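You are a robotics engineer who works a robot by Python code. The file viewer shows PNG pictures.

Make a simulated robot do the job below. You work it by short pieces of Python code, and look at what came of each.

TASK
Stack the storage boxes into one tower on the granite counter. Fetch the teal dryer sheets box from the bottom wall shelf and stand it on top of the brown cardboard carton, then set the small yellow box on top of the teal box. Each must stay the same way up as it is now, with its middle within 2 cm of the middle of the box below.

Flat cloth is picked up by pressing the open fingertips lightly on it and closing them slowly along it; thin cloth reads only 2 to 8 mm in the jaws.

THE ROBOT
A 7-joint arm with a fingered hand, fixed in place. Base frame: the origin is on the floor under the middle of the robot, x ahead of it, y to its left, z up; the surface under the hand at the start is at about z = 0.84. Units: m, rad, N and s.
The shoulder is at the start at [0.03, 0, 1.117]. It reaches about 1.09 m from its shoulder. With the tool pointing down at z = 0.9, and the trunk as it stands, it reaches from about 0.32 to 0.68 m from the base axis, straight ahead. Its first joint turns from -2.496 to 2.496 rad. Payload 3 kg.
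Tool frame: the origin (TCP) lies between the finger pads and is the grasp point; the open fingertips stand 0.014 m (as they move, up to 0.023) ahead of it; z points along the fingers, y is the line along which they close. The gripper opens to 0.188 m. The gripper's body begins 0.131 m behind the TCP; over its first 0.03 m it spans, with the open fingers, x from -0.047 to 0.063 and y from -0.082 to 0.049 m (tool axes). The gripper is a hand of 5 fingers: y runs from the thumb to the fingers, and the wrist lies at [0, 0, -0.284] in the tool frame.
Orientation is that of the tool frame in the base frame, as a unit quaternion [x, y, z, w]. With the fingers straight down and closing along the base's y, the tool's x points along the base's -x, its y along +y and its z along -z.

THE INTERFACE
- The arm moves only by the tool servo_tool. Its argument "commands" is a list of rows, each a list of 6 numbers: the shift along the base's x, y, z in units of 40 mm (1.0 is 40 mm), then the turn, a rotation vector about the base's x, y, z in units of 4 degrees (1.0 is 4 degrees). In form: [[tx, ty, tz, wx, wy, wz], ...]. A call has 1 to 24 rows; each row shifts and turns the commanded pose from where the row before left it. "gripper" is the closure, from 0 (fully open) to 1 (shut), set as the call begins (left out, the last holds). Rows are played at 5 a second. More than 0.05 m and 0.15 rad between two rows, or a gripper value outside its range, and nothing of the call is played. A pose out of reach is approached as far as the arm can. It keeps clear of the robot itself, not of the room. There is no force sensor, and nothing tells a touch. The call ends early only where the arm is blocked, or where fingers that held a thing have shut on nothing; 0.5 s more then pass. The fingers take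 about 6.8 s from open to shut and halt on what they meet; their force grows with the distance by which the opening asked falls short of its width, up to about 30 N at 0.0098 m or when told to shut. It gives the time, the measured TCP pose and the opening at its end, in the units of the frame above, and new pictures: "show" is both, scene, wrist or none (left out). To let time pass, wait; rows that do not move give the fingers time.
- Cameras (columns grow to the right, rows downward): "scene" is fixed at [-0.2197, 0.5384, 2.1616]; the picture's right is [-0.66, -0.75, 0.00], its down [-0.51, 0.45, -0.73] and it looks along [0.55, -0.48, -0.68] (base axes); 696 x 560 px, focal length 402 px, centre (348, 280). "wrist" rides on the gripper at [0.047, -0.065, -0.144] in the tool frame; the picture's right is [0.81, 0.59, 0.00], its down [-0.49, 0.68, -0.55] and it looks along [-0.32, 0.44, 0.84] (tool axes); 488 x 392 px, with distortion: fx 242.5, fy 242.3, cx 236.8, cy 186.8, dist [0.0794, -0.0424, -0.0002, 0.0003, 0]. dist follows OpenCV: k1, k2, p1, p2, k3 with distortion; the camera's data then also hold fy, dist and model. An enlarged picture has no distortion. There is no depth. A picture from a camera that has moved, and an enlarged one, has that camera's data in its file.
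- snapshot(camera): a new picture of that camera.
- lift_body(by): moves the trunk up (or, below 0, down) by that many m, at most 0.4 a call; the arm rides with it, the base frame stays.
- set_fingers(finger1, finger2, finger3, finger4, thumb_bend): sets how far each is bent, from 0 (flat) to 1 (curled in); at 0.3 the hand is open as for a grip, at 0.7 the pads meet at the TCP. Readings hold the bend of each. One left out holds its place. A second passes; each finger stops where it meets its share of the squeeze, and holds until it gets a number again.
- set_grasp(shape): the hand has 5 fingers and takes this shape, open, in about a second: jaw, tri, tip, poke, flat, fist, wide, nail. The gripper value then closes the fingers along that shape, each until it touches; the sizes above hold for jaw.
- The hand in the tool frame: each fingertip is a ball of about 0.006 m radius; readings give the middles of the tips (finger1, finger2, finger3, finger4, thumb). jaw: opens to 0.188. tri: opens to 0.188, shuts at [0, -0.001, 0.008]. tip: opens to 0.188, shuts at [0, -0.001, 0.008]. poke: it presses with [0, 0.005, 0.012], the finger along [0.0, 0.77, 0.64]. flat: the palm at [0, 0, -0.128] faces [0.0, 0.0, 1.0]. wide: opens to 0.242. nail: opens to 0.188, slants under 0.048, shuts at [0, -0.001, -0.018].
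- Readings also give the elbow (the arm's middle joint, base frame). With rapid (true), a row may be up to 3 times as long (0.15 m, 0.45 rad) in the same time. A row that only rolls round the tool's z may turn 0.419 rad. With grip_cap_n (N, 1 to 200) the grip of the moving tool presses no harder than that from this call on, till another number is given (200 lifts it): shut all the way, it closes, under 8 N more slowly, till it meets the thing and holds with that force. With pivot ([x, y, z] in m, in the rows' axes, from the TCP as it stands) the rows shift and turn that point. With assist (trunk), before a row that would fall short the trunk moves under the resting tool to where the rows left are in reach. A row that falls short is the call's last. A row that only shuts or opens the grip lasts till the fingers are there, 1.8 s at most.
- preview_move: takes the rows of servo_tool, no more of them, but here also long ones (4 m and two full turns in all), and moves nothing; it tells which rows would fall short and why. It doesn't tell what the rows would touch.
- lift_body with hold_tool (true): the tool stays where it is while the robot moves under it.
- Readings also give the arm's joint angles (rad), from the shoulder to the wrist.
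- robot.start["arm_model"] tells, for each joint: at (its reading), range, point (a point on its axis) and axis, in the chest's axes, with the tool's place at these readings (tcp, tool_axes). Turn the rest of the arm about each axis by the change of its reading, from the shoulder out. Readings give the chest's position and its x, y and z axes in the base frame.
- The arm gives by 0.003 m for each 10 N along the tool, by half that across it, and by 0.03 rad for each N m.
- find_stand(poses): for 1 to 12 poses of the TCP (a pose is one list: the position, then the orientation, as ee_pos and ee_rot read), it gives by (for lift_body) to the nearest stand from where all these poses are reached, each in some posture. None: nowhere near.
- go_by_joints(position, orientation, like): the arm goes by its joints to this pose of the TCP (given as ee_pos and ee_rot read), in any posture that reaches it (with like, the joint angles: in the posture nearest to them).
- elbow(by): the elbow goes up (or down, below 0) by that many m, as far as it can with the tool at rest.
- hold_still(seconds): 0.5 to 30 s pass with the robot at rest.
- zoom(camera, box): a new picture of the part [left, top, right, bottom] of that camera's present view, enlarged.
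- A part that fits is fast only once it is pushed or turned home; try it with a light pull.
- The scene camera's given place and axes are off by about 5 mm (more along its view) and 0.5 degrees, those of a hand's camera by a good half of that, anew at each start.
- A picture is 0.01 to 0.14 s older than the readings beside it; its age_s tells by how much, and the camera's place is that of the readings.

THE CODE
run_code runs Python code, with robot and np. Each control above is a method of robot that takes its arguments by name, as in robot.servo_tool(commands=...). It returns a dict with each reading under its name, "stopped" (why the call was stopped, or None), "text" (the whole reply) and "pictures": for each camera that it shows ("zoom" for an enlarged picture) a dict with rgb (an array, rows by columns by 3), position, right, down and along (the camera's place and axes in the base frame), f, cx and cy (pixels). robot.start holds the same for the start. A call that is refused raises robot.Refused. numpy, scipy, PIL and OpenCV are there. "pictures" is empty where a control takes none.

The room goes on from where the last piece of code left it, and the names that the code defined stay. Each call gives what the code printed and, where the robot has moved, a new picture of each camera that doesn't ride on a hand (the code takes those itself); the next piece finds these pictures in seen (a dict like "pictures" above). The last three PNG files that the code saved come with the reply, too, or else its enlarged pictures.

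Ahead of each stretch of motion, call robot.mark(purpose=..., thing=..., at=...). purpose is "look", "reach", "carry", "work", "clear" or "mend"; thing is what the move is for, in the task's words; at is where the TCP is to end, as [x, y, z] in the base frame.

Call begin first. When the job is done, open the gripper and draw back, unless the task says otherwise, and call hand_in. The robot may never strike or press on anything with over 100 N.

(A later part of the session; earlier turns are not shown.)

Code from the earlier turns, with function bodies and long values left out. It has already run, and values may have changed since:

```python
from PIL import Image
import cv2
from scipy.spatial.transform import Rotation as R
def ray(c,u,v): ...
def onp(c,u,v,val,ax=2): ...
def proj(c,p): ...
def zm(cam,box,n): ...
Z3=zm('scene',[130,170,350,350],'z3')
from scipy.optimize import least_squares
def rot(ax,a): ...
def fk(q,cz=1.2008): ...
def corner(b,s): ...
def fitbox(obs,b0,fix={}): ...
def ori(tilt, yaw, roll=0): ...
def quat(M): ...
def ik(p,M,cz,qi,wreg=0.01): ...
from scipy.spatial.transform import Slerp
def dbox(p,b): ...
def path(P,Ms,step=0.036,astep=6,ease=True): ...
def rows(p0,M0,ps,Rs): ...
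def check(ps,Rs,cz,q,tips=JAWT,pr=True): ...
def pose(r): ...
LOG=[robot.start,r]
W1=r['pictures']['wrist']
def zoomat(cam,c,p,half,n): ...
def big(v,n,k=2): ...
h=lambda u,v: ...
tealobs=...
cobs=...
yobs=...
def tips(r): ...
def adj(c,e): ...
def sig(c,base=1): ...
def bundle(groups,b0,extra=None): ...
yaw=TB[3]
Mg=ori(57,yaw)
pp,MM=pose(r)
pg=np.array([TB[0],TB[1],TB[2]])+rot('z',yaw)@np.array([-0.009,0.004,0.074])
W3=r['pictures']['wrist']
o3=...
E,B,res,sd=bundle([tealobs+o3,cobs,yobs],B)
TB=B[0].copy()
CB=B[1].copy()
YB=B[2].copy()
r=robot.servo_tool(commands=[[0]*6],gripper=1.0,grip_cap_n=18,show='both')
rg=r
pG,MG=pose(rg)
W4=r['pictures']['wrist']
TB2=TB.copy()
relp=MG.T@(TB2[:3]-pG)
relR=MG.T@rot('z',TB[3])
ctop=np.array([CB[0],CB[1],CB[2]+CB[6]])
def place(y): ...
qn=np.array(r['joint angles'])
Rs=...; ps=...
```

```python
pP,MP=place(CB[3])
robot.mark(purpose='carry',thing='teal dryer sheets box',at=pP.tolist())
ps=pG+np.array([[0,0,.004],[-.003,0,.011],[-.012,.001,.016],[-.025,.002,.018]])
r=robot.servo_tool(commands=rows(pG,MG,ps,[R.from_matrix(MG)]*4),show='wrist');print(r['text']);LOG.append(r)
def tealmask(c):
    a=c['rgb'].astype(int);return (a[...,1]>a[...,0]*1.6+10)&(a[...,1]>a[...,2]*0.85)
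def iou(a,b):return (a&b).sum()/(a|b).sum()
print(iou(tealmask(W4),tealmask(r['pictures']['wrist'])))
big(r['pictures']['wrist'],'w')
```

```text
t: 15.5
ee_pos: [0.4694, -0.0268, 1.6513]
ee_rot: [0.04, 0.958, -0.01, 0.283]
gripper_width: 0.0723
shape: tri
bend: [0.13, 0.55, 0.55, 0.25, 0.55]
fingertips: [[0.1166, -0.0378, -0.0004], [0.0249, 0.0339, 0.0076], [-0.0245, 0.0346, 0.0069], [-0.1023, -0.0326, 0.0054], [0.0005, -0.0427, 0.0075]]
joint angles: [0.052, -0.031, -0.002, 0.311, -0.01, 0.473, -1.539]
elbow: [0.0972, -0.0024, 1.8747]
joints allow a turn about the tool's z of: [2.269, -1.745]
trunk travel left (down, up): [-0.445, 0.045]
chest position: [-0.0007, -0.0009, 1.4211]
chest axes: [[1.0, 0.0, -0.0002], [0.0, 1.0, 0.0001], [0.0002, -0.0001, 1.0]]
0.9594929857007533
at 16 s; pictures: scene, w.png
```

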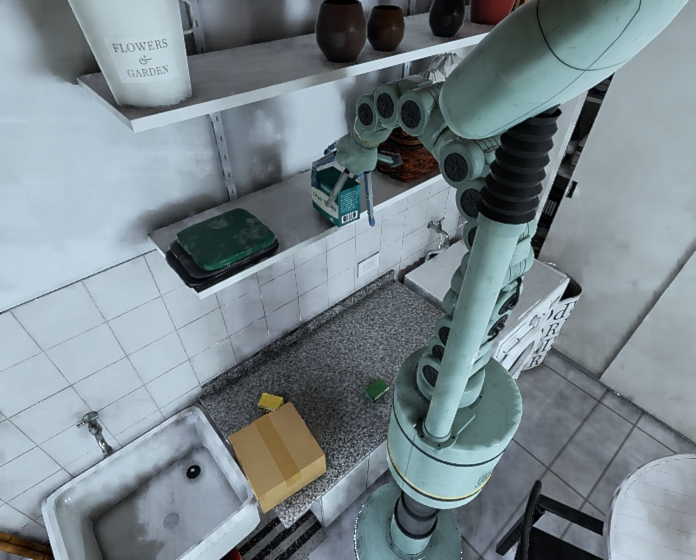

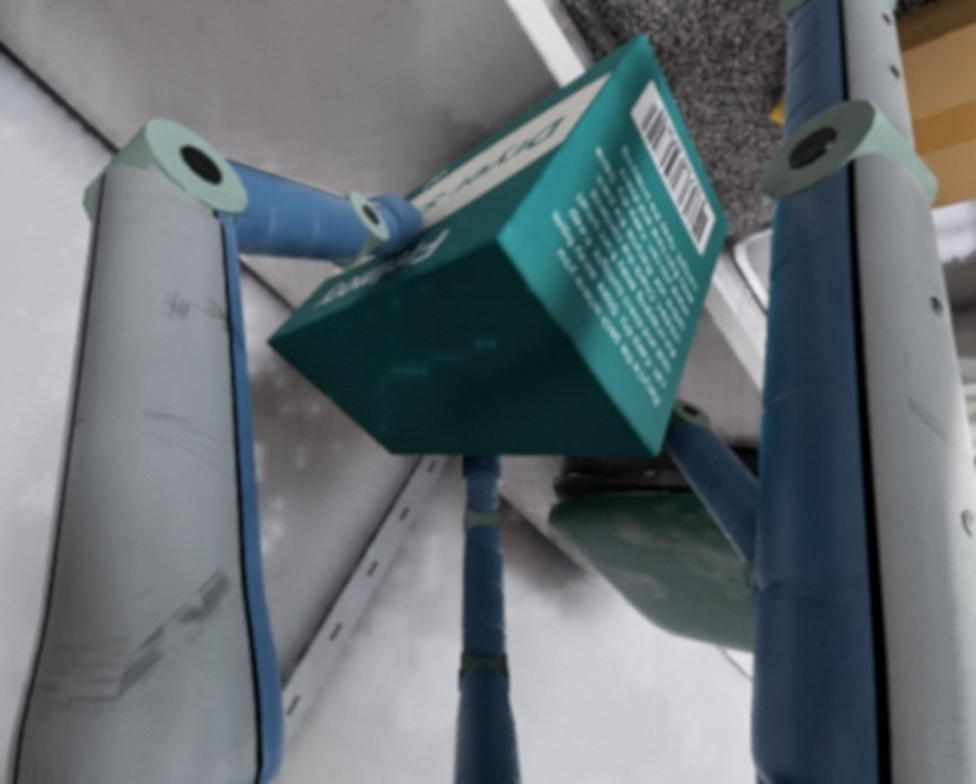

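```python
pp,MM=pose(r)
ps,Rs=path([pp,[.40,-.015,1.652],[.325,.05,1.64],[.30,.16,1.585],[.30,.275,1.44]],[MM,MG,MG,MP,MP],step=.032)
qq=check(ps,Rs,1.421,np.array(r['joint angles']),np.array(r['fingertips']),pr=False)
rw=rows(pp,MM,ps,Rs);t=robot.preview_move(commands=rw)['text'];print(len(rw),t)
assert t.startswith('every row')
r=robot.servo_tool(commands=rw,show='wrist');print(r['text']);LOG.append(r)
io=iou(tealmask(W4),tealmask(r['pictures']['wrist']));print(io)
big(r['pictures']['wrist'],'w0')
W5=r['pictures']['wrist']
if io>.9 and r['stopped'] is None and np.linalg.norm(np.array(r['ee_pos'])-ps[-1])<.01:
    r=robot.lift_body(by=-0.29);print(r['text']);LOG.append(r)
    W6=robot.snapshot(camera='wrist')['pictures']['wrist'];big(W6,'w')
```

```text
18 every row is in reach
fingertips at the last pose, as now bent (base frame): [[0.198, 0.249, 1.378], [0.287, 0.311, 1.422], [0.329, 0.306, 1.449], [0.384, 0.232, 1.492], [0.299, 0.233, 1.435]]
t: 21.3
ee_pos: [0.3005, 0.2747, 1.441]
ee_rot: [0.059, 0.957, -0.017, 0.285]
gripper_width: 0.0725
shape: tri
bend: [0.13, 0.55, 0.55, 0.25, 0.55]
fingertips: [[0.1166, -0.0378, -0.0004], [0.0249, 0.0339, 0.0076], [-0.0256, 0.0345, 0.0077], [-0.1023, -0.0326, 0.0054], [0.0005, -0.0427, 0.0075]]
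joint angles: [-1.3, -0.002, -0.028, 0.501, -0.581, 0.375, 0.106]
elbow: [0.0586, 0.1381, 1.8151]
joints allow a turn about the tool's z of: [0.0, -3.316]
trunk travel left (down, up): [-0.445, 0.045]
chest position: [-0.0009, -0.0009, 1.4213]
chest axes: [[1.0, 0.0, -0.0001], [0.0, 1.0, 0.0001], [0.0001, -0.0001, 1.0]]
0.9100113467748975
t: 25.4
ee_pos: [0.3, 0.2751, 1.1509]
ee_rot: [0.059, 0.957, -0.017, 0.285]
gripper_width: 0.0724
shape: tri
bend: [0.13, 0.55, 0.54, 0.25, 0.55]
fingertips: [[0.1166, -0.0378, -0.0004], [0.0249, 0.0339, 0.0076], [-0.0245, 0.0349, 0.0078], [-0.1023, -0.0326, 0.0054], [0.0005, -0.0427, 0.0075]]
joint angles: [-1.299, -0.002, -0.026, 0.503, -0.585, 0.374, 0.108]
elbow: [0.0591, 0.1349, 1.5249]
trunk travel left (down, up): [-0.155, 0.335]
chest position: [-0.0009, 0.0006, 1.1323]
chest axes: [[1.0, 0.0, -0.0001], [0.0, 1.0, -0.0001], [0.0001, 0.0001, 1.0]]
at 25 s; pictures: scene, w0.png, w.png
```

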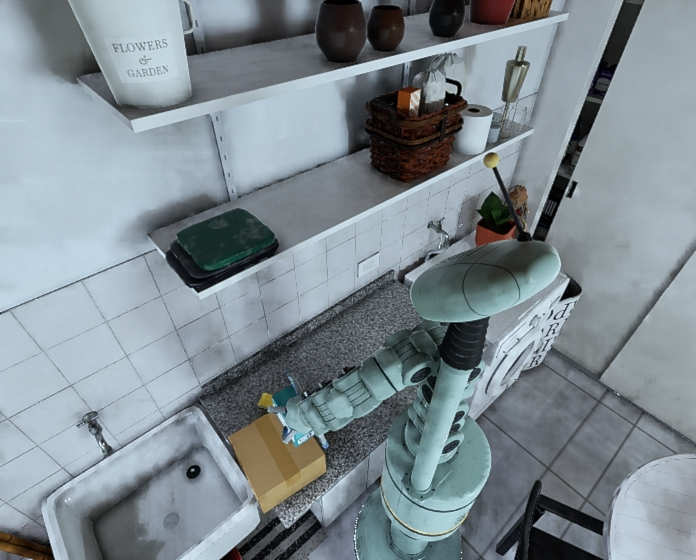

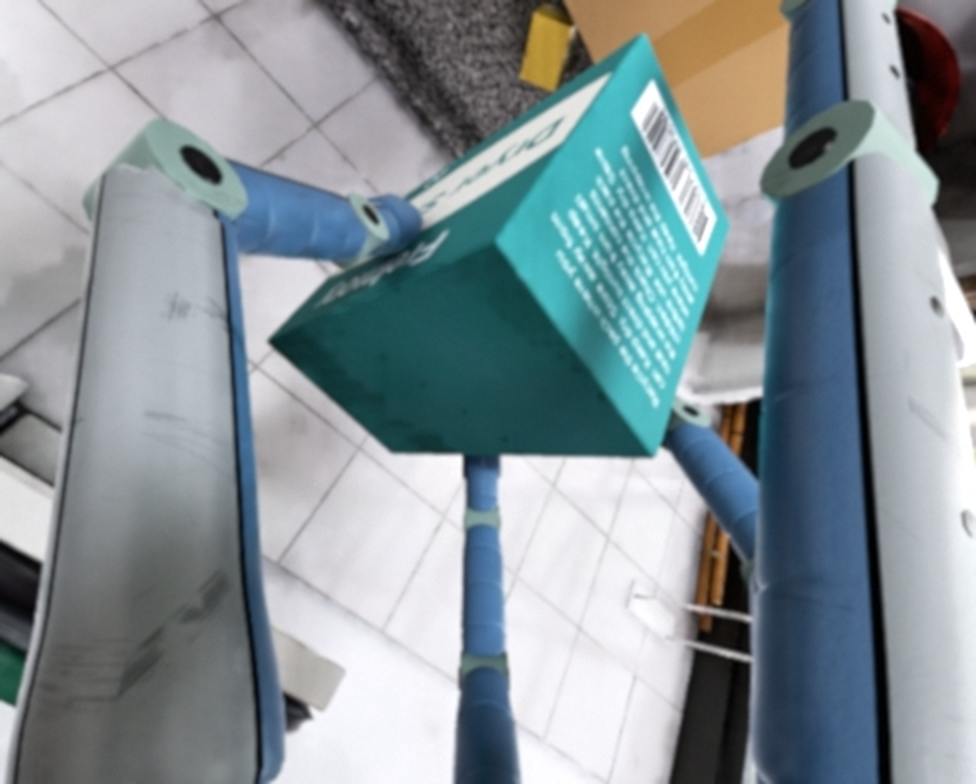

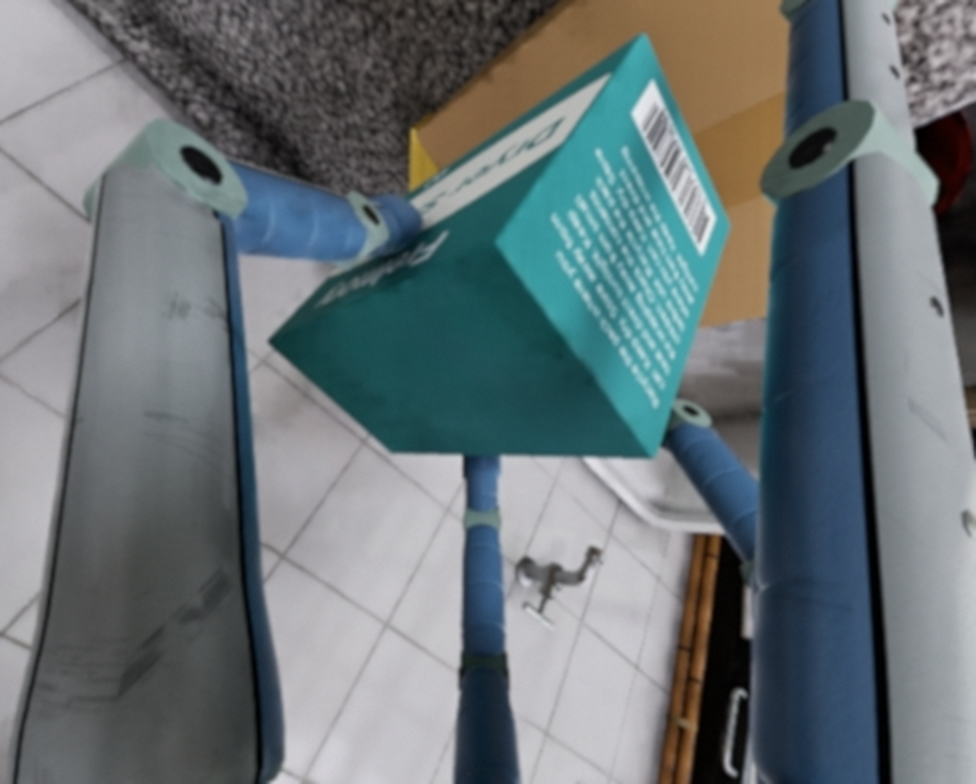

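```python
EDG=[((a,b,c),(d,e,f)) for a in(-1,1) for b in(-1,1) for c in(0,1) for d in(-1,1) for e in(-1,1) for f in(0,1) if (a,b,c)<(d,e,f) and (a!=d)+(b!=e)+(c!=f)==1]
def overlay(c,boxes,n,k=2):
    im=cv2.resize(c['rgb'],None,fx=k,fy=k,interpolation=cv2.INTER_CUBIC).copy();ca=adj(c,E)
    for b in boxes:
        for s,t in EDG:
            P=[corner(b,s)*(1-u)+corner(b,t)*u for u in np.linspace(0,1,25)]
            for p in P:
                d=p-ca['position']
                if d@ca['along']>0.55*np.linalg.norm(d):
                    u,v=proj(ca,p)*k;cv2.circle(im,(int(u),int(v)),1,(255,0,0),-1)
    Image.fromarray(im).save(n+'.png')
def fit6(obs,dims,p0,M0):
    def f(v):
        M=R.from_rotvec(v[3:]).as_matrix()@M0
        return np.concatenate([(proj(adj(c,E),p0+v[:3]+M@(np.array(s)*dims*[.5,.5,1]))-uv)/sig(c) for c,s,uv in obs])
    x=least_squares(f,np.zeros(6));return p0+x.x[:3],R.from_rotvec(x.x[3:]).as_matrix()@M0,x.x,x.fun
pp,MM=pose(r)
o6=[(W6,(-1,-1,0),h(643,32)),(W6,(-1,1,0),h(731,227)),(W6,(-1,1,1),h(656,458)),(W6,(-1,-1,1),h(496,242)),(W6,(1,1,1),h(391,452)),(W6,(1,-1,1),h(267,341))]
pb,Mb,x,fn=fit6(o6,TB[4:],pp+MM@relp,MM@relR);print(x,fn.round(1))
print(fit6(o3,TB[4:],TB[:3],rot('z',TB[3]))[2])
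overlay(W6,[CB,YB],'w');overlay(W5,[CB,YB],'w0')
ps,Rs=path([pp,pP+[-.008,-.010,.05],pP+[0,0,.02],pP+[0,0,.008]],[MM,MP,MP,MP],step=.026)
print(robot.preview_move(commands=rows(pp,MM,ps,Rs))['text'])
```

```text
[-0.0002  0.0011 -0.0017 -0.0014  0.0175 -0.0017] [ 0.7 -0.3 -1.4 -0.4 -1.1  1.1  0.4 -0.6  2.   0.9 -0.3 -0.3]
[-0.0001 -0.0001 -0.0002 -0.0017  0.0026 -0.0003]
every row is in reach
fingertips at the last pose, as now bent (base frame): [[0.24, 0.31, 0.977], [0.33, 0.372, 1.02], [0.373, 0.367, 1.047], [0.427, 0.292, 1.09], [0.342, 0.293, 1.033]]
at 25 s; pictures: scene, w.png, w0.png
```

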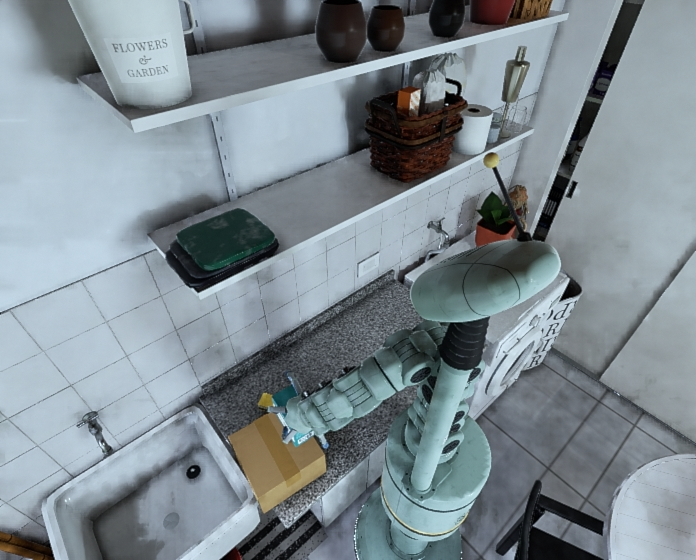

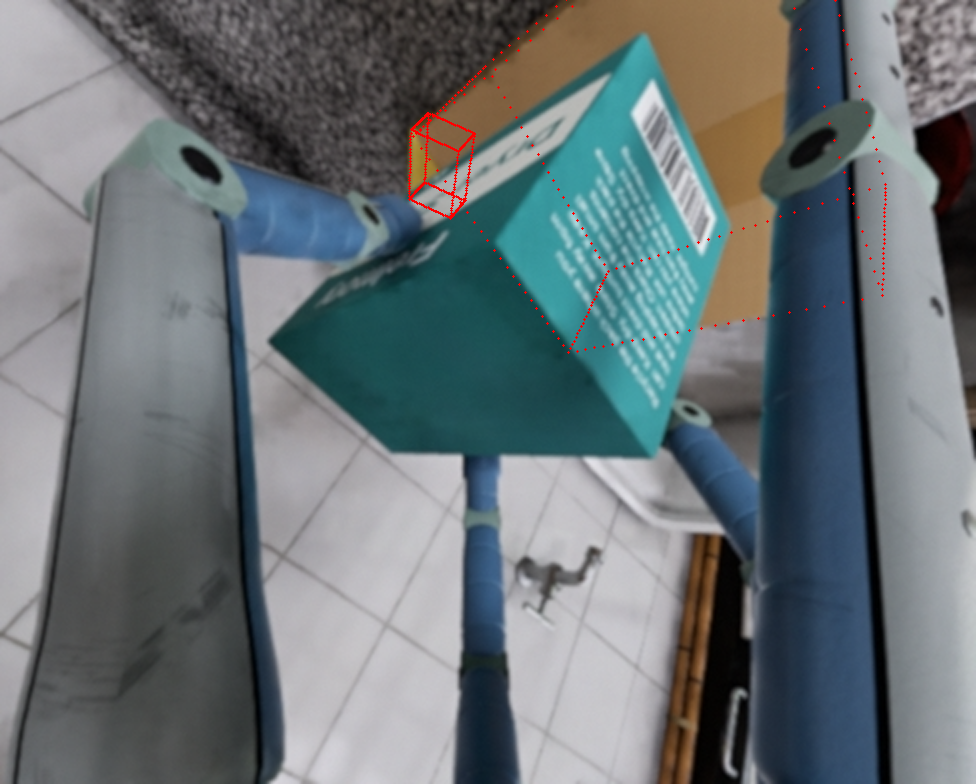

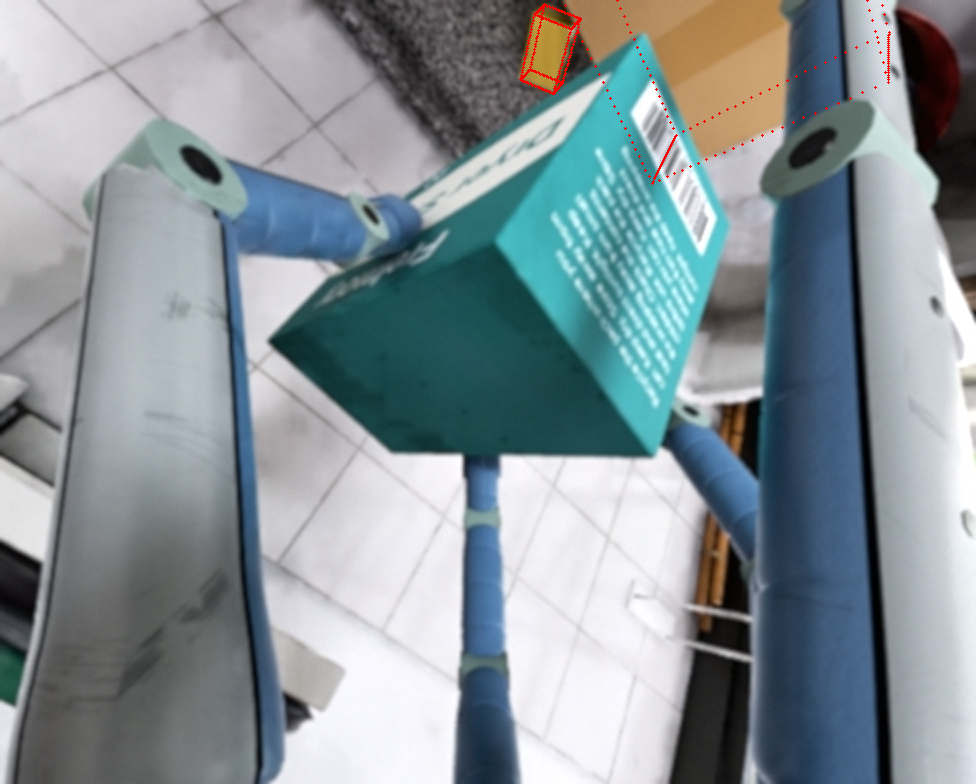

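```python
relp=MM.T@(pb-pp);relR=MM.T@Mb
pP,MP=place(CB[3]);print(pP,R.from_matrix(MP@MM.T).as_rotvec())
robot.mark(purpose='carry',thing='teal dryer sheets box',at=pP.tolist())
d=pP-pp
fr=np.array([[.08,.04],[.28,.14],[.55,.28],[.78,.44],[.93,.60],[1,.74],[1,.85],[1,.93],[1,.975],[1,1.005]])
ps=pp+np.c_[fr[:,0]*d[0],fr[:,0]*d[1],fr[:,1]*d[2]];Rs=Slerp([0,1],R.from_matrix([MM,MP]))(fr[:,0])
r=robot.servo_tool(commands=rows(pp,MM,ps,Rs),show='wrist');print(r['text']);LOG.append(r)
W7=r['pictures']['wrist'];TT=np.r_[ctop,CB[3],TB[4:]]
overlay(W7,[CB,TT],'w0');big(W7,'w')
ZG=zm('scene',[215,380,355,520],'zg');overlay(ZG,[CB,TT],'zg',1)
```

```text
[0.3418 0.3344 1.0329] [ 0.0043 -0.0133 -0.0007]
t: 28.0
ee_pos: [0.3418, 0.3348, 1.0336]
ee_rot: [0.058, 0.955, -0.015, 0.291]
gripper_width: 0.0724
shape: tri
bend: [0.13, 0.55, 0.54, 0.25, 0.55]
fingertips: [[0.1166, -0.0378, -0.0004], [0.0249, 0.0339, 0.0076], [-0.0245, 0.0349, 0.0078], [-0.1023, -0.0326, 0.0054], [0.0, -0.041, 0.0072]]
joint angles: [-1.206, 0.12, -0.08, 0.503, -0.654, 0.253, 0.302]
elbow: [0.0943, 0.2398, 1.4518]
joints allow a turn about the tool's z of: [0.0, -3.491]
trunk travel left (down, up): [-0.155, 0.335]
chest position: [-0.0003, 0.0007, 1.1326]
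chest axes: [[1.0, 0.0, 0.0], [0.0, 1.0, 0.0], [0.0, 0.0, 1.0]]
at 28 s; pictures: scene, w0.png, w.png, zg.png
```

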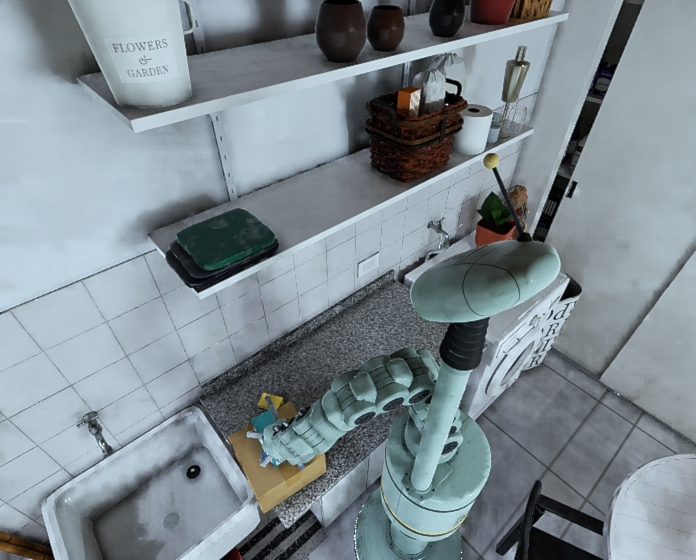

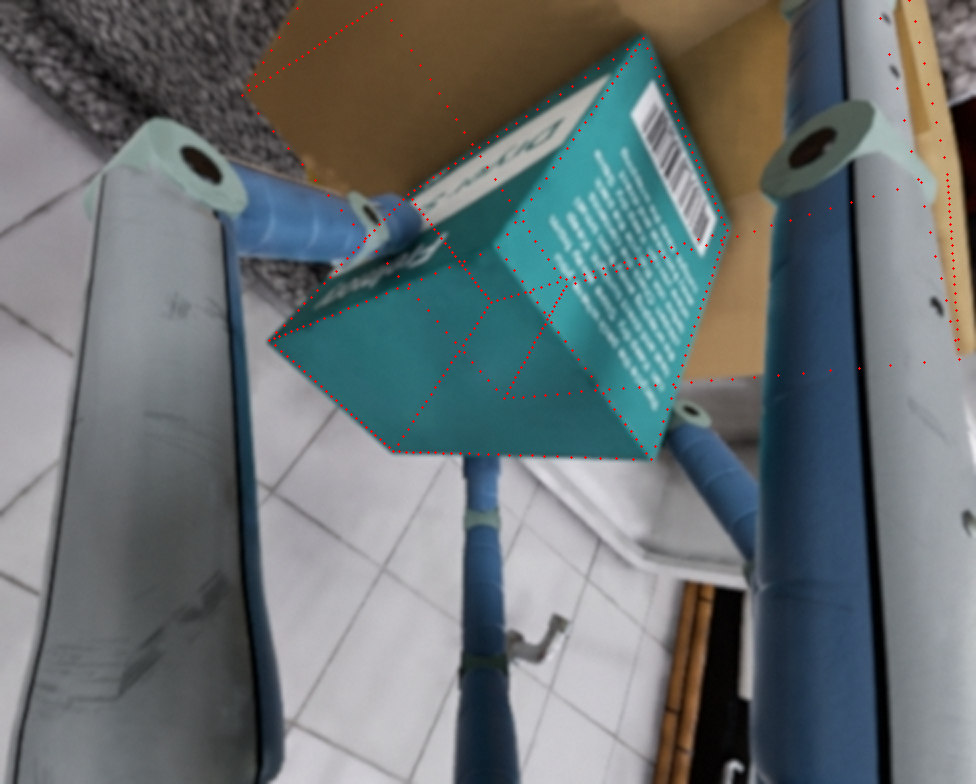

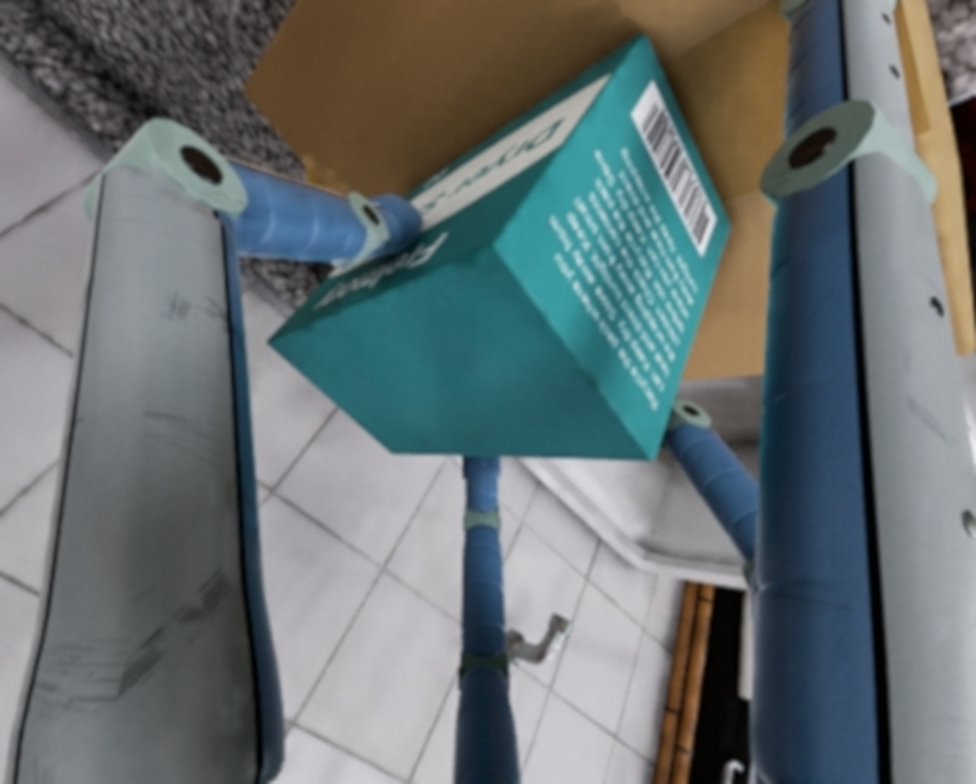

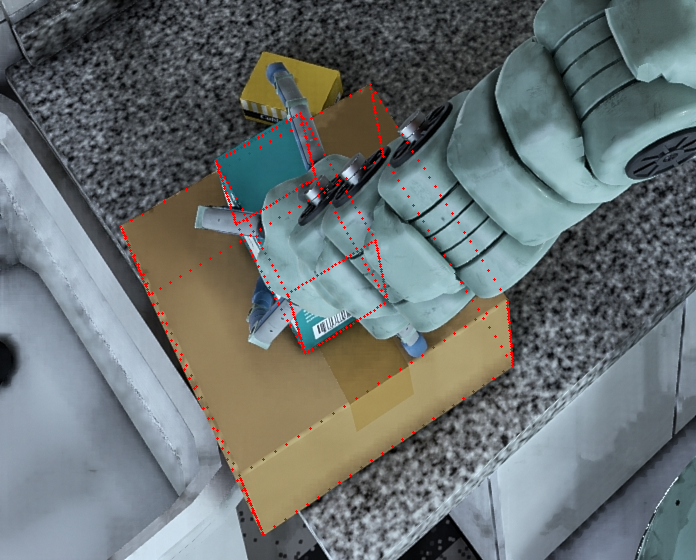

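```python
pp,MM=pose(r)
def intool(c,r_,uv,x):
    p,M=pose(r_);o,d=ray(adj(c,E),*uv);o=M.T@(o-p);d=M.T@d;return o+d*(x-o[0])/d[0]
for uv in [(201,165),(150,120),(372,213),(400,225)]:print(intool(W7,r,h(*uv),0.006))
print('0.43',intool(W3,LOG[4],h(113,107),.006),intool(W3,LOG[4],h(45,56),.006),'0.3',intool(W1,LOG[1],h(147,128),.006))
# finger 2 / 3 knuckles from the scene picture, in their own radial planes
for uv,dv in (((196,217),(-.588,.809,0)),((257,343),(.588,.809,0))):
    o,d=ray(adj(ZG,E),*uv);o=MM.T@(o-pp);d=MM.T@d;x=o+d*(-0.045-o[2])/d[2];print(x,x@dv)
print('yellow in carton frame',rot('z',CB[3]).T@(YB[:3]-CB[:3]),CB[4:]/2)
MY=ori(90,YB[3]);pY=YB[:3]+rot('z',YB[3])@[0.004,0.002,0.025]
ps,Rs=path([pp,pp+[-.005,0,.05],pp+[.03,-.01,.092],[.47,.285,1.11],[pY[0]-.005,pY[1],1.05],[pY[0]+.004,pY[1],.995]],[MM,MM,ori(66,-.05),ori(85,.35),ori(90,.54),MY],step=.032)
check(ps,Rs,1.132,np.array(r['joint angles']),np.array(r['fingertips']))
tp=np.array([[.137,-.045,-.018],[.117,-.038,0],[.035,.048,.008],[-.035,.048,.008],[-.137,-.045,-.018],[-.102,-.033,.005],[0,-.058,.008]])
def dob(P,b):
    L=(P-b[:3])@rot('z',b[3]);return dbox(L,([-b[4]/2,-b[5]/2,0],[b[4]/2,b[5]/2,b[6]]))
for p,rr in zip(ps,Rs):P=p+rr.apply(tp);print(p,dob(P,TT).min().round(3),dob(P,CB).min().round(3))
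print(robot.preview_move(commands=rows(pp,MM,ps,Rs))['text'])
```

```text
[ 0.006  -0.0768 -0.0673]
[ 0.006  -0.0835 -0.0686]
[ 0.006  -0.0548 -0.0232]
[ 0.006  -0.0473 -0.0115]
0.43 [ 0.006  -0.0843 -0.0746] [ 0.006  -0.0905 -0.0771] 0.3 [ 0.006  -0.0808 -0.0701]
[-0.0476  0.0624 -0.045 ] 0.07849407750737433
[ 0.0459  0.0615 -0.045 ] 0.07675504825434123
yellow in carton frame [ 0.198  -0.0672 -0.    ] [0.1081 0.1092 0.0596]
[0.339 0.335 1.045] [-1.22  0.11 -0.07  0.5  -0.64  0.27  0.27] 0.0 {'sh1': (0.299, 0.355), 'sh2': (0.512, 0.714), 'trays': (0.307, 0.381), 'carton': (0.216, 0.007)}
[0.337 0.335 1.068] [-1.23  0.1  -0.06  0.49 -0.62  0.29  0.22] 0.0 {'sh1': (0.29, 0.335), 'sh2': (0.504, 0.693), 'trays': (0.301, 0.36), 'carton': (0.239, 0.03)}
[0.34  0.334 1.095] [-1.21  0.08 -0.03  0.47 -0.6   0.32  0.1 ] 0.0 {'sh1': (0.264, 0.306), 'sh2': (0.484, 0.663), 'trays': (0.275, 0.331), 'carton': (0.248, 0.06)}
[0.36  0.328 1.121] [-1.14  0.08  0.04  0.43 -0.59  0.36 -0.14] 0.0 {'sh1': (0.207, 0.266), 'sh2': (0.45, 0.629), 'trays': (0.218, 0.292), 'carton': (0.248, 0.096)}
[0.381 0.322 1.125] [-1.08  0.08  0.1   0.4  -0.58  0.38 -0.33] 0.0 {'sh1': (0.167, 0.25), 'sh2': (0.429, 0.619), 'trays': (0.176, 0.278), 'carton': (0.248, 0.109)}
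[0.399 0.316 1.124] [-1.04  0.09  0.14  0.38 -0.58  0.39 -0.51] 0.0 {'sh1': (0.132, 0.244), 'sh2': (0.412, 0.617), 'trays': (0.143, 0.273), 'carton': (0.248, 0.115)}
[0.417 0.309 1.122] [-1.01  0.11  0.18  0.35 -0.56  0.41 -0.7 ] 0.0 {'sh1': (0.099, 0.243), 'sh2': (0.398, 0.618), 'trays': (0.113, 0.273), 'carton': (0.248, 0.119)}
[0.435 0.301 1.119] [-0.99  0.13  0.21  0.31 -0.53  0.44 -0.9 ] 0.0 {'sh1': (0.069, 0.247), 'sh2': (0.388, 0.622), 'trays': (0.086, 0.277), 'carton': (0.248, 0.123)}
[0.454 0.293 1.114] [-0.97  0.16  0.23  0.27 -0.48  0.47 -1.09] 0.0 {'sh1': (0.044, 0.252), 'sh2': (0.382, 0.627), 'trays': (0.067, 0.282), 'carton': (0.248, 0.126)}
[0.472 0.284 1.109] [-0.93  0.2   0.23  0.22 -0.41  0.51 -1.28] 0.0 {'sh1': (0.031, 0.259), 'sh2': (0.38, 0.634), 'trays': (0.05, 0.289), 'carton': (0.248, 0.127)}
[0.495 0.269 1.097] [-0.89  0.23  0.24  0.19 -0.37  0.52 -1.43] 0.0 {'sh1': (0.023, 0.269), 'sh2': (0.389, 0.644), 'trays': (0.048, 0.299), 'carton': (0.248, 0.115)}
[0.518 0.252 1.078] [-0.84  0.26  0.23  0.17 -0.33  0.53 -1.57] 0.0 {'sh1': (0.031, 0.286), 'sh2': (0.406, 0.661), 'trays': (0.061, 0.316), 'carton': (0.248, 0.097)}
[0.534 0.242 1.055] [-0.8   0.29  0.23  0.14 -0.29  0.54 -1.68] 0.0 {'sh1': (0.052, 0.307), 'sh2': (0.427, 0.682), 'trays': (0.082, 0.338), 'carton': (0.248, 0.08)}
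[0.541 0.242 1.03 ] [-0.79  0.31  0.23  0.14 -0.27  0.53 -1.72] 0.0 {'sh1': (0.075, 0.332), 'sh2': (0.45, 0.707), 'trays': (0.105, 0.363), 'carton': (0.248, 0.06)}
[0.544 0.242 1.007] [-0.8   0.32  0.25  0.15 -0.28  0.51 -1.74] 0.0 {'sh1': (0.095, 0.355), 'sh2': (0.468, 0.73), 'trays': (0.124, 0.386), 'carton': (0.227, 0.044)}
[0.545 0.242 0.995] [-0.81  0.32  0.25  0.16 -0.28  0.5  -1.74] 0.0 {'sh1': (0.103, 0.367), 'sh2': (0.476, 0.742), 'trays': (0.132, 0.397), 'carton': (0.216, 0.038)}
[0.3393 0.3348 1.0449] 0.018 0.022
[0.337  0.3348 1.0675] 0.018 0.044
[0.3395 0.3341 1.0947] 0.021 0.075
[0.3604 0.3283 1.1206] 0.036 0.11
[0.3805 0.3219 1.1255] 0.034 0.123
[0.3987 0.3156 1.1243] 0.044 0.129
[0.4168 0.3088 1.1219] 0.048 0.134
[0.4351 0.3013 1.1186] 0.047 0.138
[0.4536 0.293  1.1144] 0.045 0.14
[0.4725 0.2837 1.1092] 0.044 0.14
[0.495  0.2688 1.0972] 0.048 0.129
[0.5177 0.252  1.0777] 0.062 0.111
[0.5338 0.2421 1.055 ] 0.078 0.093
[0.541  0.2417 1.0296] 0.084 0.072
[0.5442 0.2417 1.0065] 0.088 0.055
[0.5447 0.2417 0.995 ] 0.088 0.048
every row is in reach
fingertips at the last pose, as now bent (base frame): [[0.467, 0.146, 0.995], [0.505, 0.257, 0.987], [0.547, 0.284, 0.986], [0.648, 0.269, 0.988], [0.567, 0.207, 0.987]]
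at 28 s; pictures: scene
```

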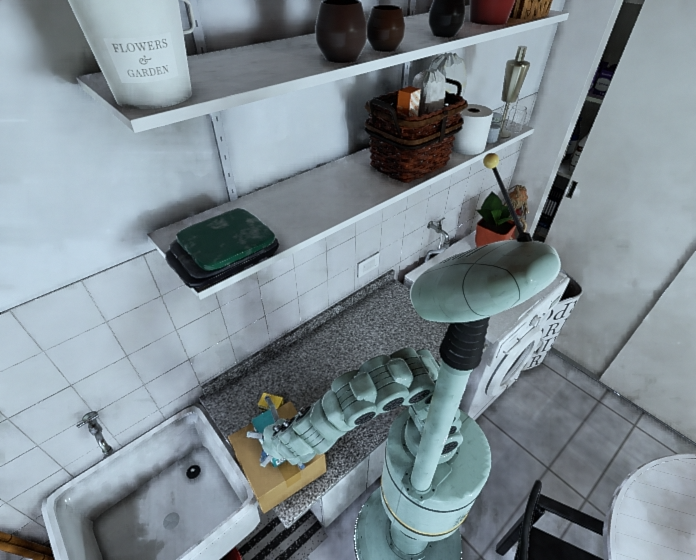

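```python
print('rail',onp(adj(Z3,E),328,92,1.56))
for uv in [(355,757),(366,735),(258,600)]:print(onp(adj(W1,E),*h(*uv),onp(adj(Z3,E),328,92,1.56)[1],1))
OBS={'sh1':([0.447,-1.1,1.538],[0.76,0.378,1.562]),'br':([0.47,0.14,1.50],[0.76,0.18,1.54]),'carton':([0.22,0.205,0.84],[0.472,0.455,0.96])}
MY=ori(90,YB[3]-.03);pY=YB[:3]+rot('z',YB[3])@[0.006,0.002,0.025]
ps,Rs=path([pp,pp+[-.004,0,.05],pp+[.03,-.01,.088],[.47,.28,1.095],[pY[0]-.008,pY[1],1.04],[pY[0]+.006,pY[1],.975]],[MM,MM,ori(63,-.04),ori(78,.33),ori(87,.50),MY],step=.032)
check(ps,Rs,1.132,np.array(r['joint angles']),np.array(r['fingertips']))
for p,rr in zip(ps,Rs):P=p+rr.apply(tp);print(p,dob(P,TT).min().round(3),dob(P,CB).min().round(3))
print(robot.preview_move(commands=rows(pp,MM,ps,Rs))['text'])
```

```text
rail [0.7386 0.1245 1.56  ]
[0.4868 0.1245 1.5374]
[0.4861 0.1245 1.5271]
[0.7526 0.1245 1.4841]
[0.34  0.335 1.045] [-1.21  0.11 -0.07  0.5  -0.64  0.27  0.27] 0.0 {'sh1': (0.308, 0.372), 'br': (0.332, 0.381), 'carton': (0.221, 0.012)}
[0.338 0.335 1.068] [-1.22  0.1  -0.06  0.49 -0.62  0.29  0.21] 0.0 {'sh1': (0.3, 0.351), 'br': (0.33, 0.364), 'carton': (0.243, 0.036)}
[0.342 0.334 1.096] [-1.21  0.08 -0.03  0.47 -0.61  0.32  0.09] 0.0 {'sh1': (0.274, 0.321), 'br': (0.313, 0.337), 'carton': (0.243, 0.066)}
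[0.365 0.327 1.12 ] [-1.13  0.07  0.04  0.44 -0.61  0.35 -0.13] 0.0 {'sh1': (0.222, 0.284), 'br': (0.261, 0.298), 'carton': (0.243, 0.097)}
[0.387 0.319 1.121] [-1.07  0.08  0.09  0.42 -0.62  0.35 -0.31] 0.0 {'sh1': (0.185, 0.273), 'br': (0.219, 0.281), 'carton': (0.243, 0.105)}
[0.408 0.31  1.117] [-1.02  0.08  0.14  0.41 -0.63  0.36 -0.5 ] 0.0 {'sh1': (0.151, 0.27), 'br': (0.179, 0.27), 'carton': (0.243, 0.107)}
[0.43 0.3  1.11] [-0.97  0.1   0.19  0.38 -0.62  0.37 -0.71] 0.0 {'sh1': (0.12, 0.272), 'br': (0.14, 0.266), 'carton': (0.243, 0.107)}
[0.452 0.289 1.103] [-0.94  0.12  0.23  0.35 -0.6   0.39 -0.92] 0.0 {'sh1': (0.095, 0.28), 'br': (0.104, 0.267), 'carton': (0.243, 0.105)}
[0.473 0.278 1.093] [-0.92  0.15  0.26  0.31 -0.56  0.41 -1.13] 0.0 {'sh1': (0.075, 0.29), 'br': (0.075, 0.271), 'carton': (0.243, 0.103)}
[0.498 0.263 1.079] [-0.9   0.18  0.27  0.27 -0.51  0.44 -1.31] 0.0 {'sh1': (0.062, 0.305), 'br': (0.052, 0.275), 'carton': (0.243, 0.097)}
[0.521 0.249 1.06 ] [-0.86  0.23  0.27  0.22 -0.43  0.46 -1.49] 0.0 {'sh1': (0.066, 0.326), 'br': (0.04, 0.289), 'carton': (0.243, 0.083)}
[0.535 0.243 1.038] [-0.83  0.27  0.26  0.19 -0.35  0.49 -1.62] 0.0 {'sh1': (0.084, 0.346), 'br': (0.05, 0.308), 'carton': (0.243, 0.065)}
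[0.544 0.243 1.011] [-0.81  0.3   0.26  0.17 -0.3   0.49 -1.67] 0.0 {'sh1': (0.109, 0.371), 'br': (0.074, 0.333), 'carton': (0.233, 0.046)}
[0.548 0.243 0.987] [-0.8   0.32  0.25  0.16 -0.28  0.48 -1.7 ] 0.0 {'sh1': (0.126, 0.394), 'br': (0.095, 0.356), 'carton': (0.212, 0.034)}
[0.548 0.243 0.975] [-0.8   0.33  0.25  0.16 -0.27  0.48 -1.72] 0.0 {'sh1': (0.135, 0.405), 'br': (0.103, 0.367), 'carton': (0.201, 0.03)}
[0.3398 0.3348 1.0453] 0.018 0.022
[0.338  0.3348 1.0684] 0.018 0.045
[0.3417 0.3337 1.0961] 0.022 0.076
[0.3655 0.3269 1.1199] 0.029 0.107
[0.3869 0.3192 1.1207] 0.029 0.114
[0.4083 0.3102 1.1168] 0.04 0.117
[0.4301 0.3001 1.1105] 0.035 0.117
[0.4518 0.2893 1.1025] 0.029 0.115
[0.4734 0.2782 1.0935] 0.029 0.113
[0.4975 0.2632 1.0795] 0.043 0.108
[0.5206 0.2485 1.06  ] 0.065 0.092
[0.5353 0.2428 1.0377] 0.079 0.076
[0.5439 0.2428 1.0108] 0.087 0.058
[0.5478 0.2428 0.9869] 0.091 0.046
[0.5484 0.2428 0.975 ] 0.091 0.043
every row is in reach
fingertips at the last pose, as now bent (base frame): [[0.468, 0.15, 0.975], [0.51, 0.259, 0.967], [0.552, 0.285, 0.966], [0.653, 0.267, 0.968], [0.57, 0.207, 0.967]]
at 28 s; pictures: scene
```

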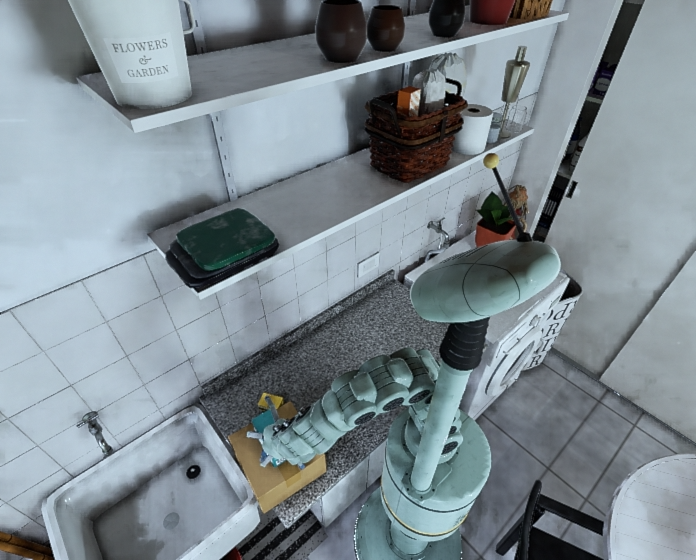

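```python
robot.mark(purpose='clear',thing='teal dryer sheets box',at=pp.tolist())
r=robot.servo_tool(commands=[[0]*6],gripper=0.46,show='wrist');print(r['text']);LOG.append(r)
W8=r['pictures']['wrist'];io=iou(tealmask(W7),tealmask(W8));print(io);overlay(W8,[TT],'w0')
if r['gripper_width']>.095 and io>.85 and r['bend'][0]<.3:
    robot.mark(purpose='reach',thing='small yellow box',at=pY.tolist())
    r=robot.servo_tool(commands=rows(pp,MM,ps,Rs),show='wrist');print(r['text']);LOG.append(r)
    W9=r['pictures']['wrist'];overlay(W9,[CB,TT,YB],'w')
    ZH=zm('scene',[205,340,355,500],'zh');overlay(ZH,[CB,TT,YB],'zh',1)
```

```text
t: 29.6
ee_pos: [0.342, 0.3349, 1.0335]
ee_rot: [0.056, 0.955, -0.015, 0.292]
gripper_width: 0.1015
shape: tri
bend: [0.0, 0.49, 0.48, 0.0, 0.48]
fingertips: [[0.1382, -0.0451, -0.0173], [0.033, 0.0453, 0.0082], [-0.0333, 0.0466, 0.008], [-0.1375, -0.0439, -0.0193], [0.0001, -0.056, 0.0067]]
joint angles: [-1.206, 0.122, -0.082, 0.504, -0.653, 0.251, 0.305]
elbow: [0.0921, 0.2417, 1.4505]
joints allow a turn about the tool's z of: [0.0, -3.491]
trunk travel left (down, up): [-0.155, 0.335]
chest position: [-0.0003, 0.0007, 1.1326]
chest axes: [[1.0, 0.0, 0.0], [0.0, 1.0, 0.0], [0.0, 0.0, 1.0]]
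0.8488145639288739
at 30 s; pictures: scene, w0.png
```

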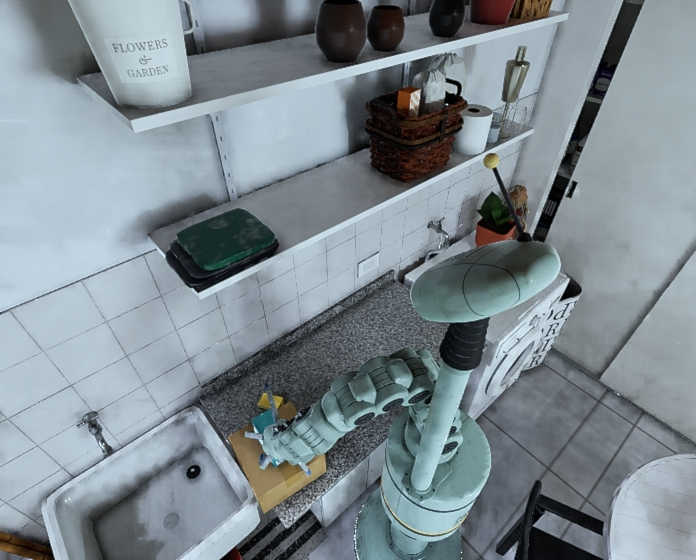

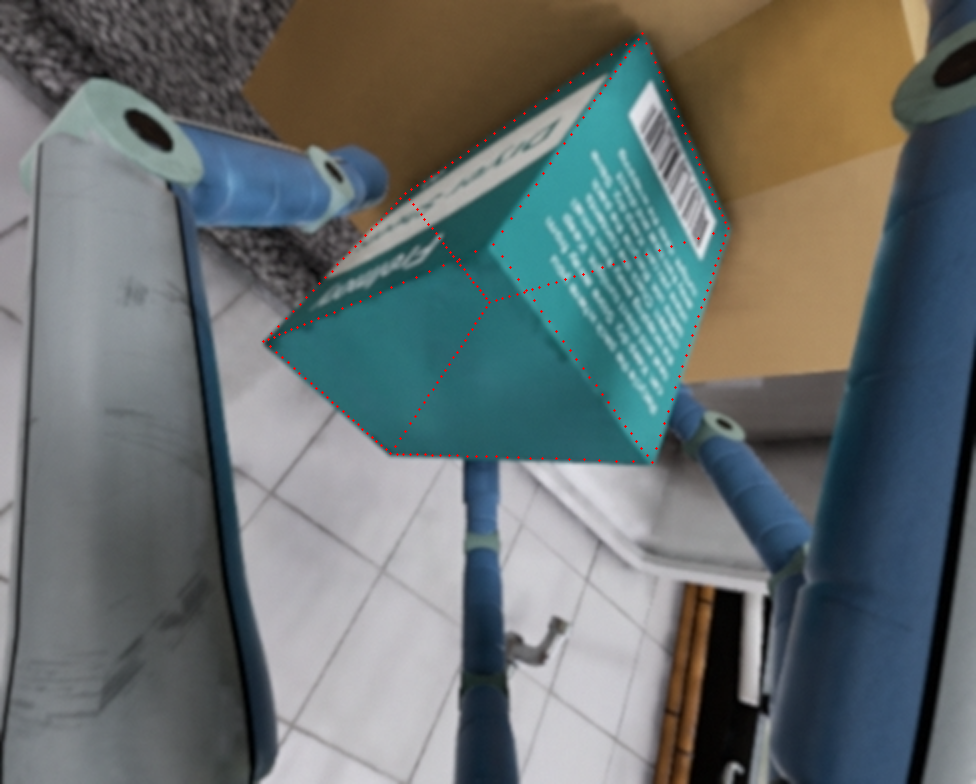

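```python
robot.mark(purpose='reach',thing='small yellow box',at=pY.tolist())
r=robot.servo_tool(commands=rows(pp,MM,ps,Rs),show='wrist');print(ps[-1],r['text']);LOG.append(r)
W9=r['pictures']['wrist'];overlay(W9,[CB,TT,YB],'w')
ZH=zm('scene',[205,340,355,500],'zh');overlay(ZH,[CB,TT,YB],'zh',1)
ZI=zoomat('wrist',adj(W9,E),YB[:3]+[0,0,.02],60,'zi');big(ZI,'zi')
```

```text
[0.5484 0.2428 0.975 ] t: 33.1
ee_pos: [0.5477, 0.2431, 0.9726]
ee_rot: [-0.267, 0.964, 0.003, 0.001]
gripper_width: 0.1016
shape: tri
bend: [0.0, 0.49, 0.48, 0.0, 0.48]
fingertips: [[0.1382, -0.0451, -0.0173], [0.033, 0.0453, 0.0082], [-0.0333, 0.0466, 0.008], [-0.1375, -0.0439, -0.0193], [0.0001, -0.056, 0.0067]]
joint angles: [-1.124, 0.358, 0.449, 0.077, -0.375, 0.529, -1.829]
elbow: [0.3579, 0.184, 1.3363]
joints allow a turn about the tool's z of: [4.887, -1.222]
trunk travel left (down, up): [-0.155, 0.335]
chest position: [-0.0005, 0.0007, 1.1329]
chest axes: [[1.0, 0.0, 0.0002], [0.0, 1.0, 0.0], [-0.0002, 0.0, 1.0]]
at 33 s; pictures: scene, w.png, zh.png, zi.png
```

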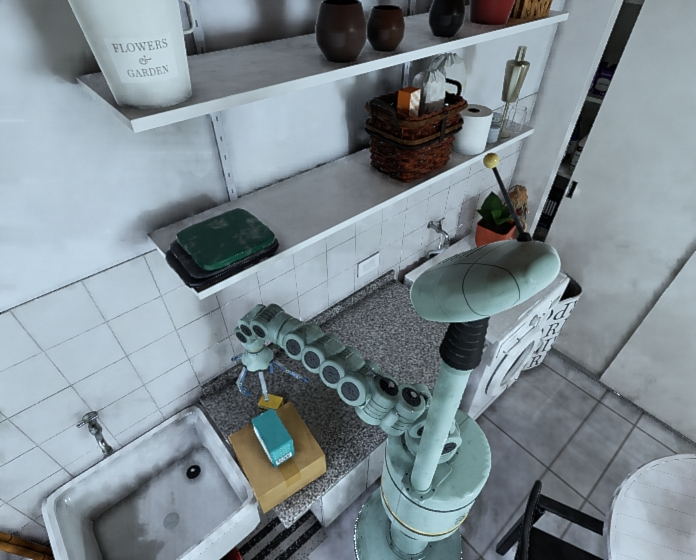

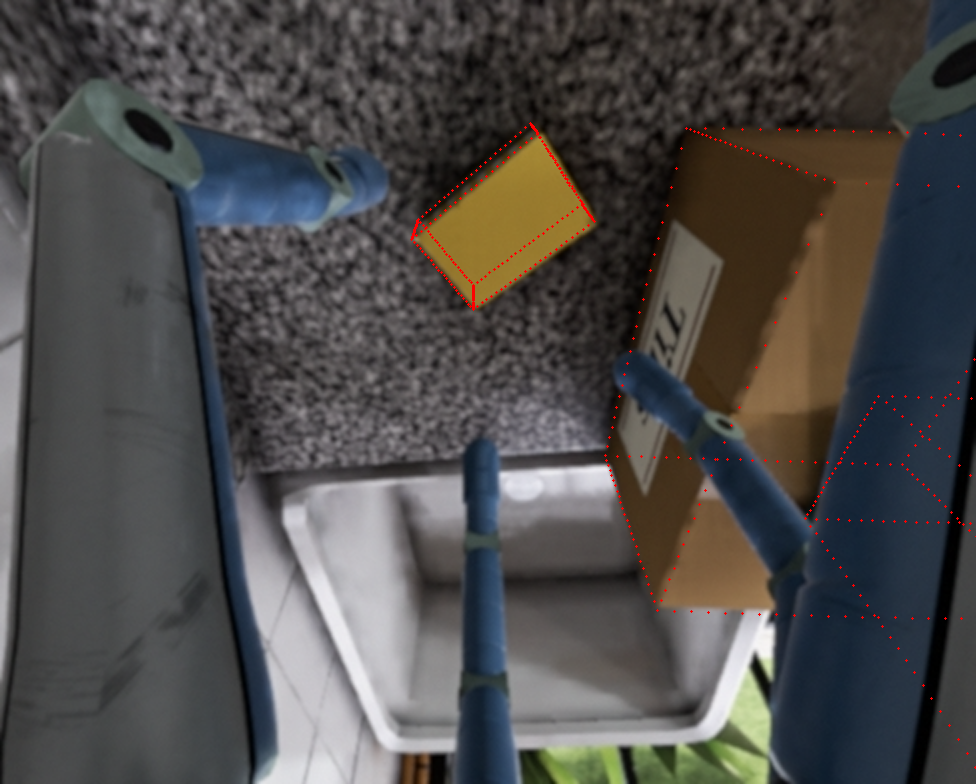

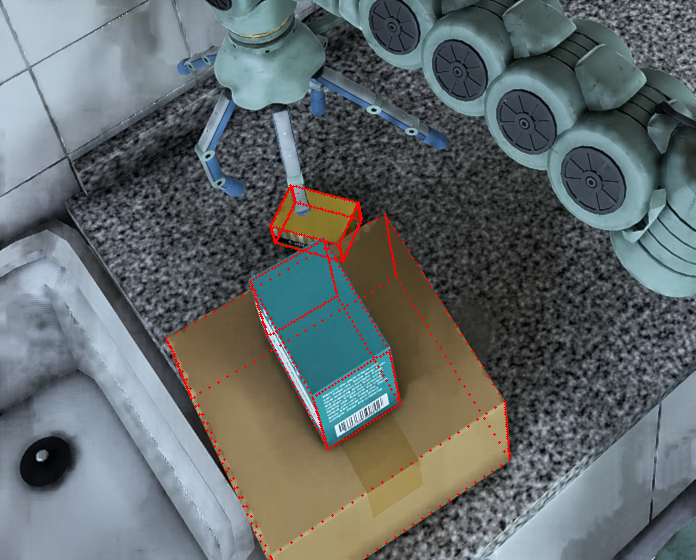

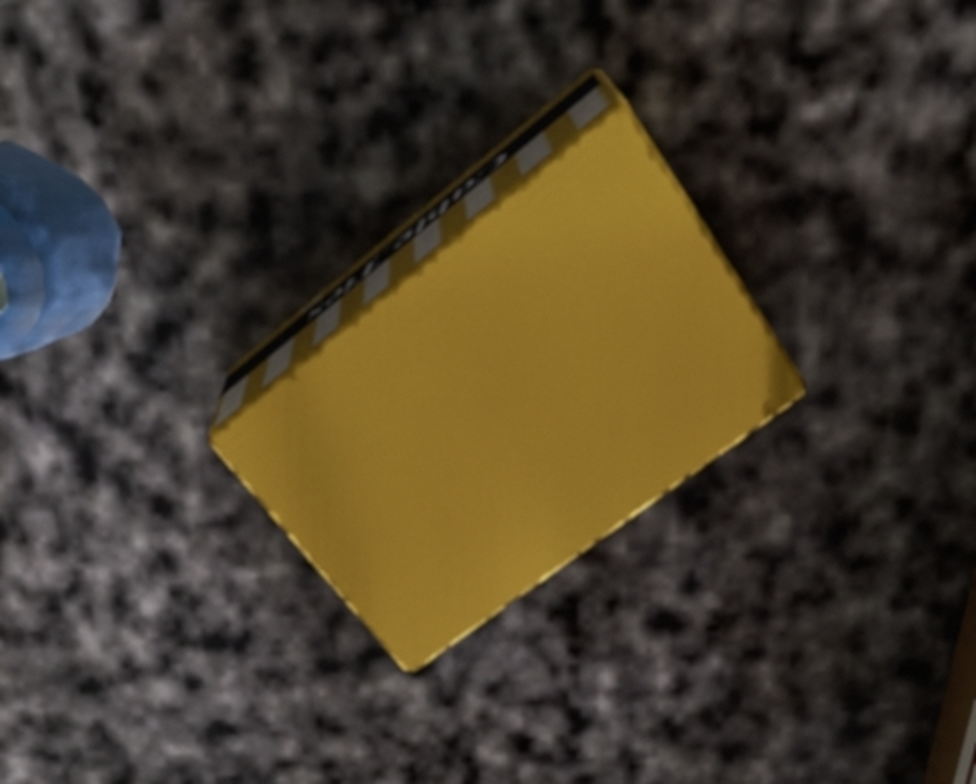

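```python
yobs+=[(ZI,(1,-1,1),h(208,440)),(ZI,(1,1,1),h(409,676)),(ZI,(-1,1,1),h(808,390)),(ZI,(-1,-1,1),h(625,100)),(ZI,(-1,-1,0),h(597,66)),(ZI,(1,-1,0),h(226,372))]
cobs+=[(W9,(1,-1,0),h(686,128)),(W9,(1,1,1),h(657,606)),(W7,(1,-1,1),h(244,92))]
E,B,res,sd=bundle([tealobs+o3,cobs,yobs],B);print(E,B,np.abs(res).max(),sep='\n')
CB=B[1].copy();YB=B[2].copy()
ZJ=zm('scene',[230,340,300,410],'zj')
pp,MM=pose(r)
# draw radial ticks for finger 3 in the enlarged scene picture
im=ZJ['rgb'].copy()
for rr_ in (.06,.07,.08,.09,.10):
    for z in np.arange(-.13,.011,.005):
        u,v=proj(adj(ZJ,E),pp+MM@[-.588*rr_,.809*rr_,z]);cv2.circle(im,(int(u),int(v)),1,(255,0,0) if rr_!=.08 else (255,255,0),-1)
Image.fromarray(im).save('zj.png')
```

```text
[-0.0001 -0.003   0.0031  0.0036  0.0012 -0.0027 -0.0039 -0.0004  0.0066
  0.0021 -0.003   0.0028]
[[ 0.5023 -0.0339  1.5596 -0.0809  0.1187  0.0685  0.0988]
 [ 0.3497  0.3286  0.838  -0.1232  0.2168  0.2185  0.118 ]
 [ 0.5369  0.2377  0.8381  0.5705  0.0746  0.0491  0.0338]]
2.105708212952097
at 33 s; pictures: zj.png
```

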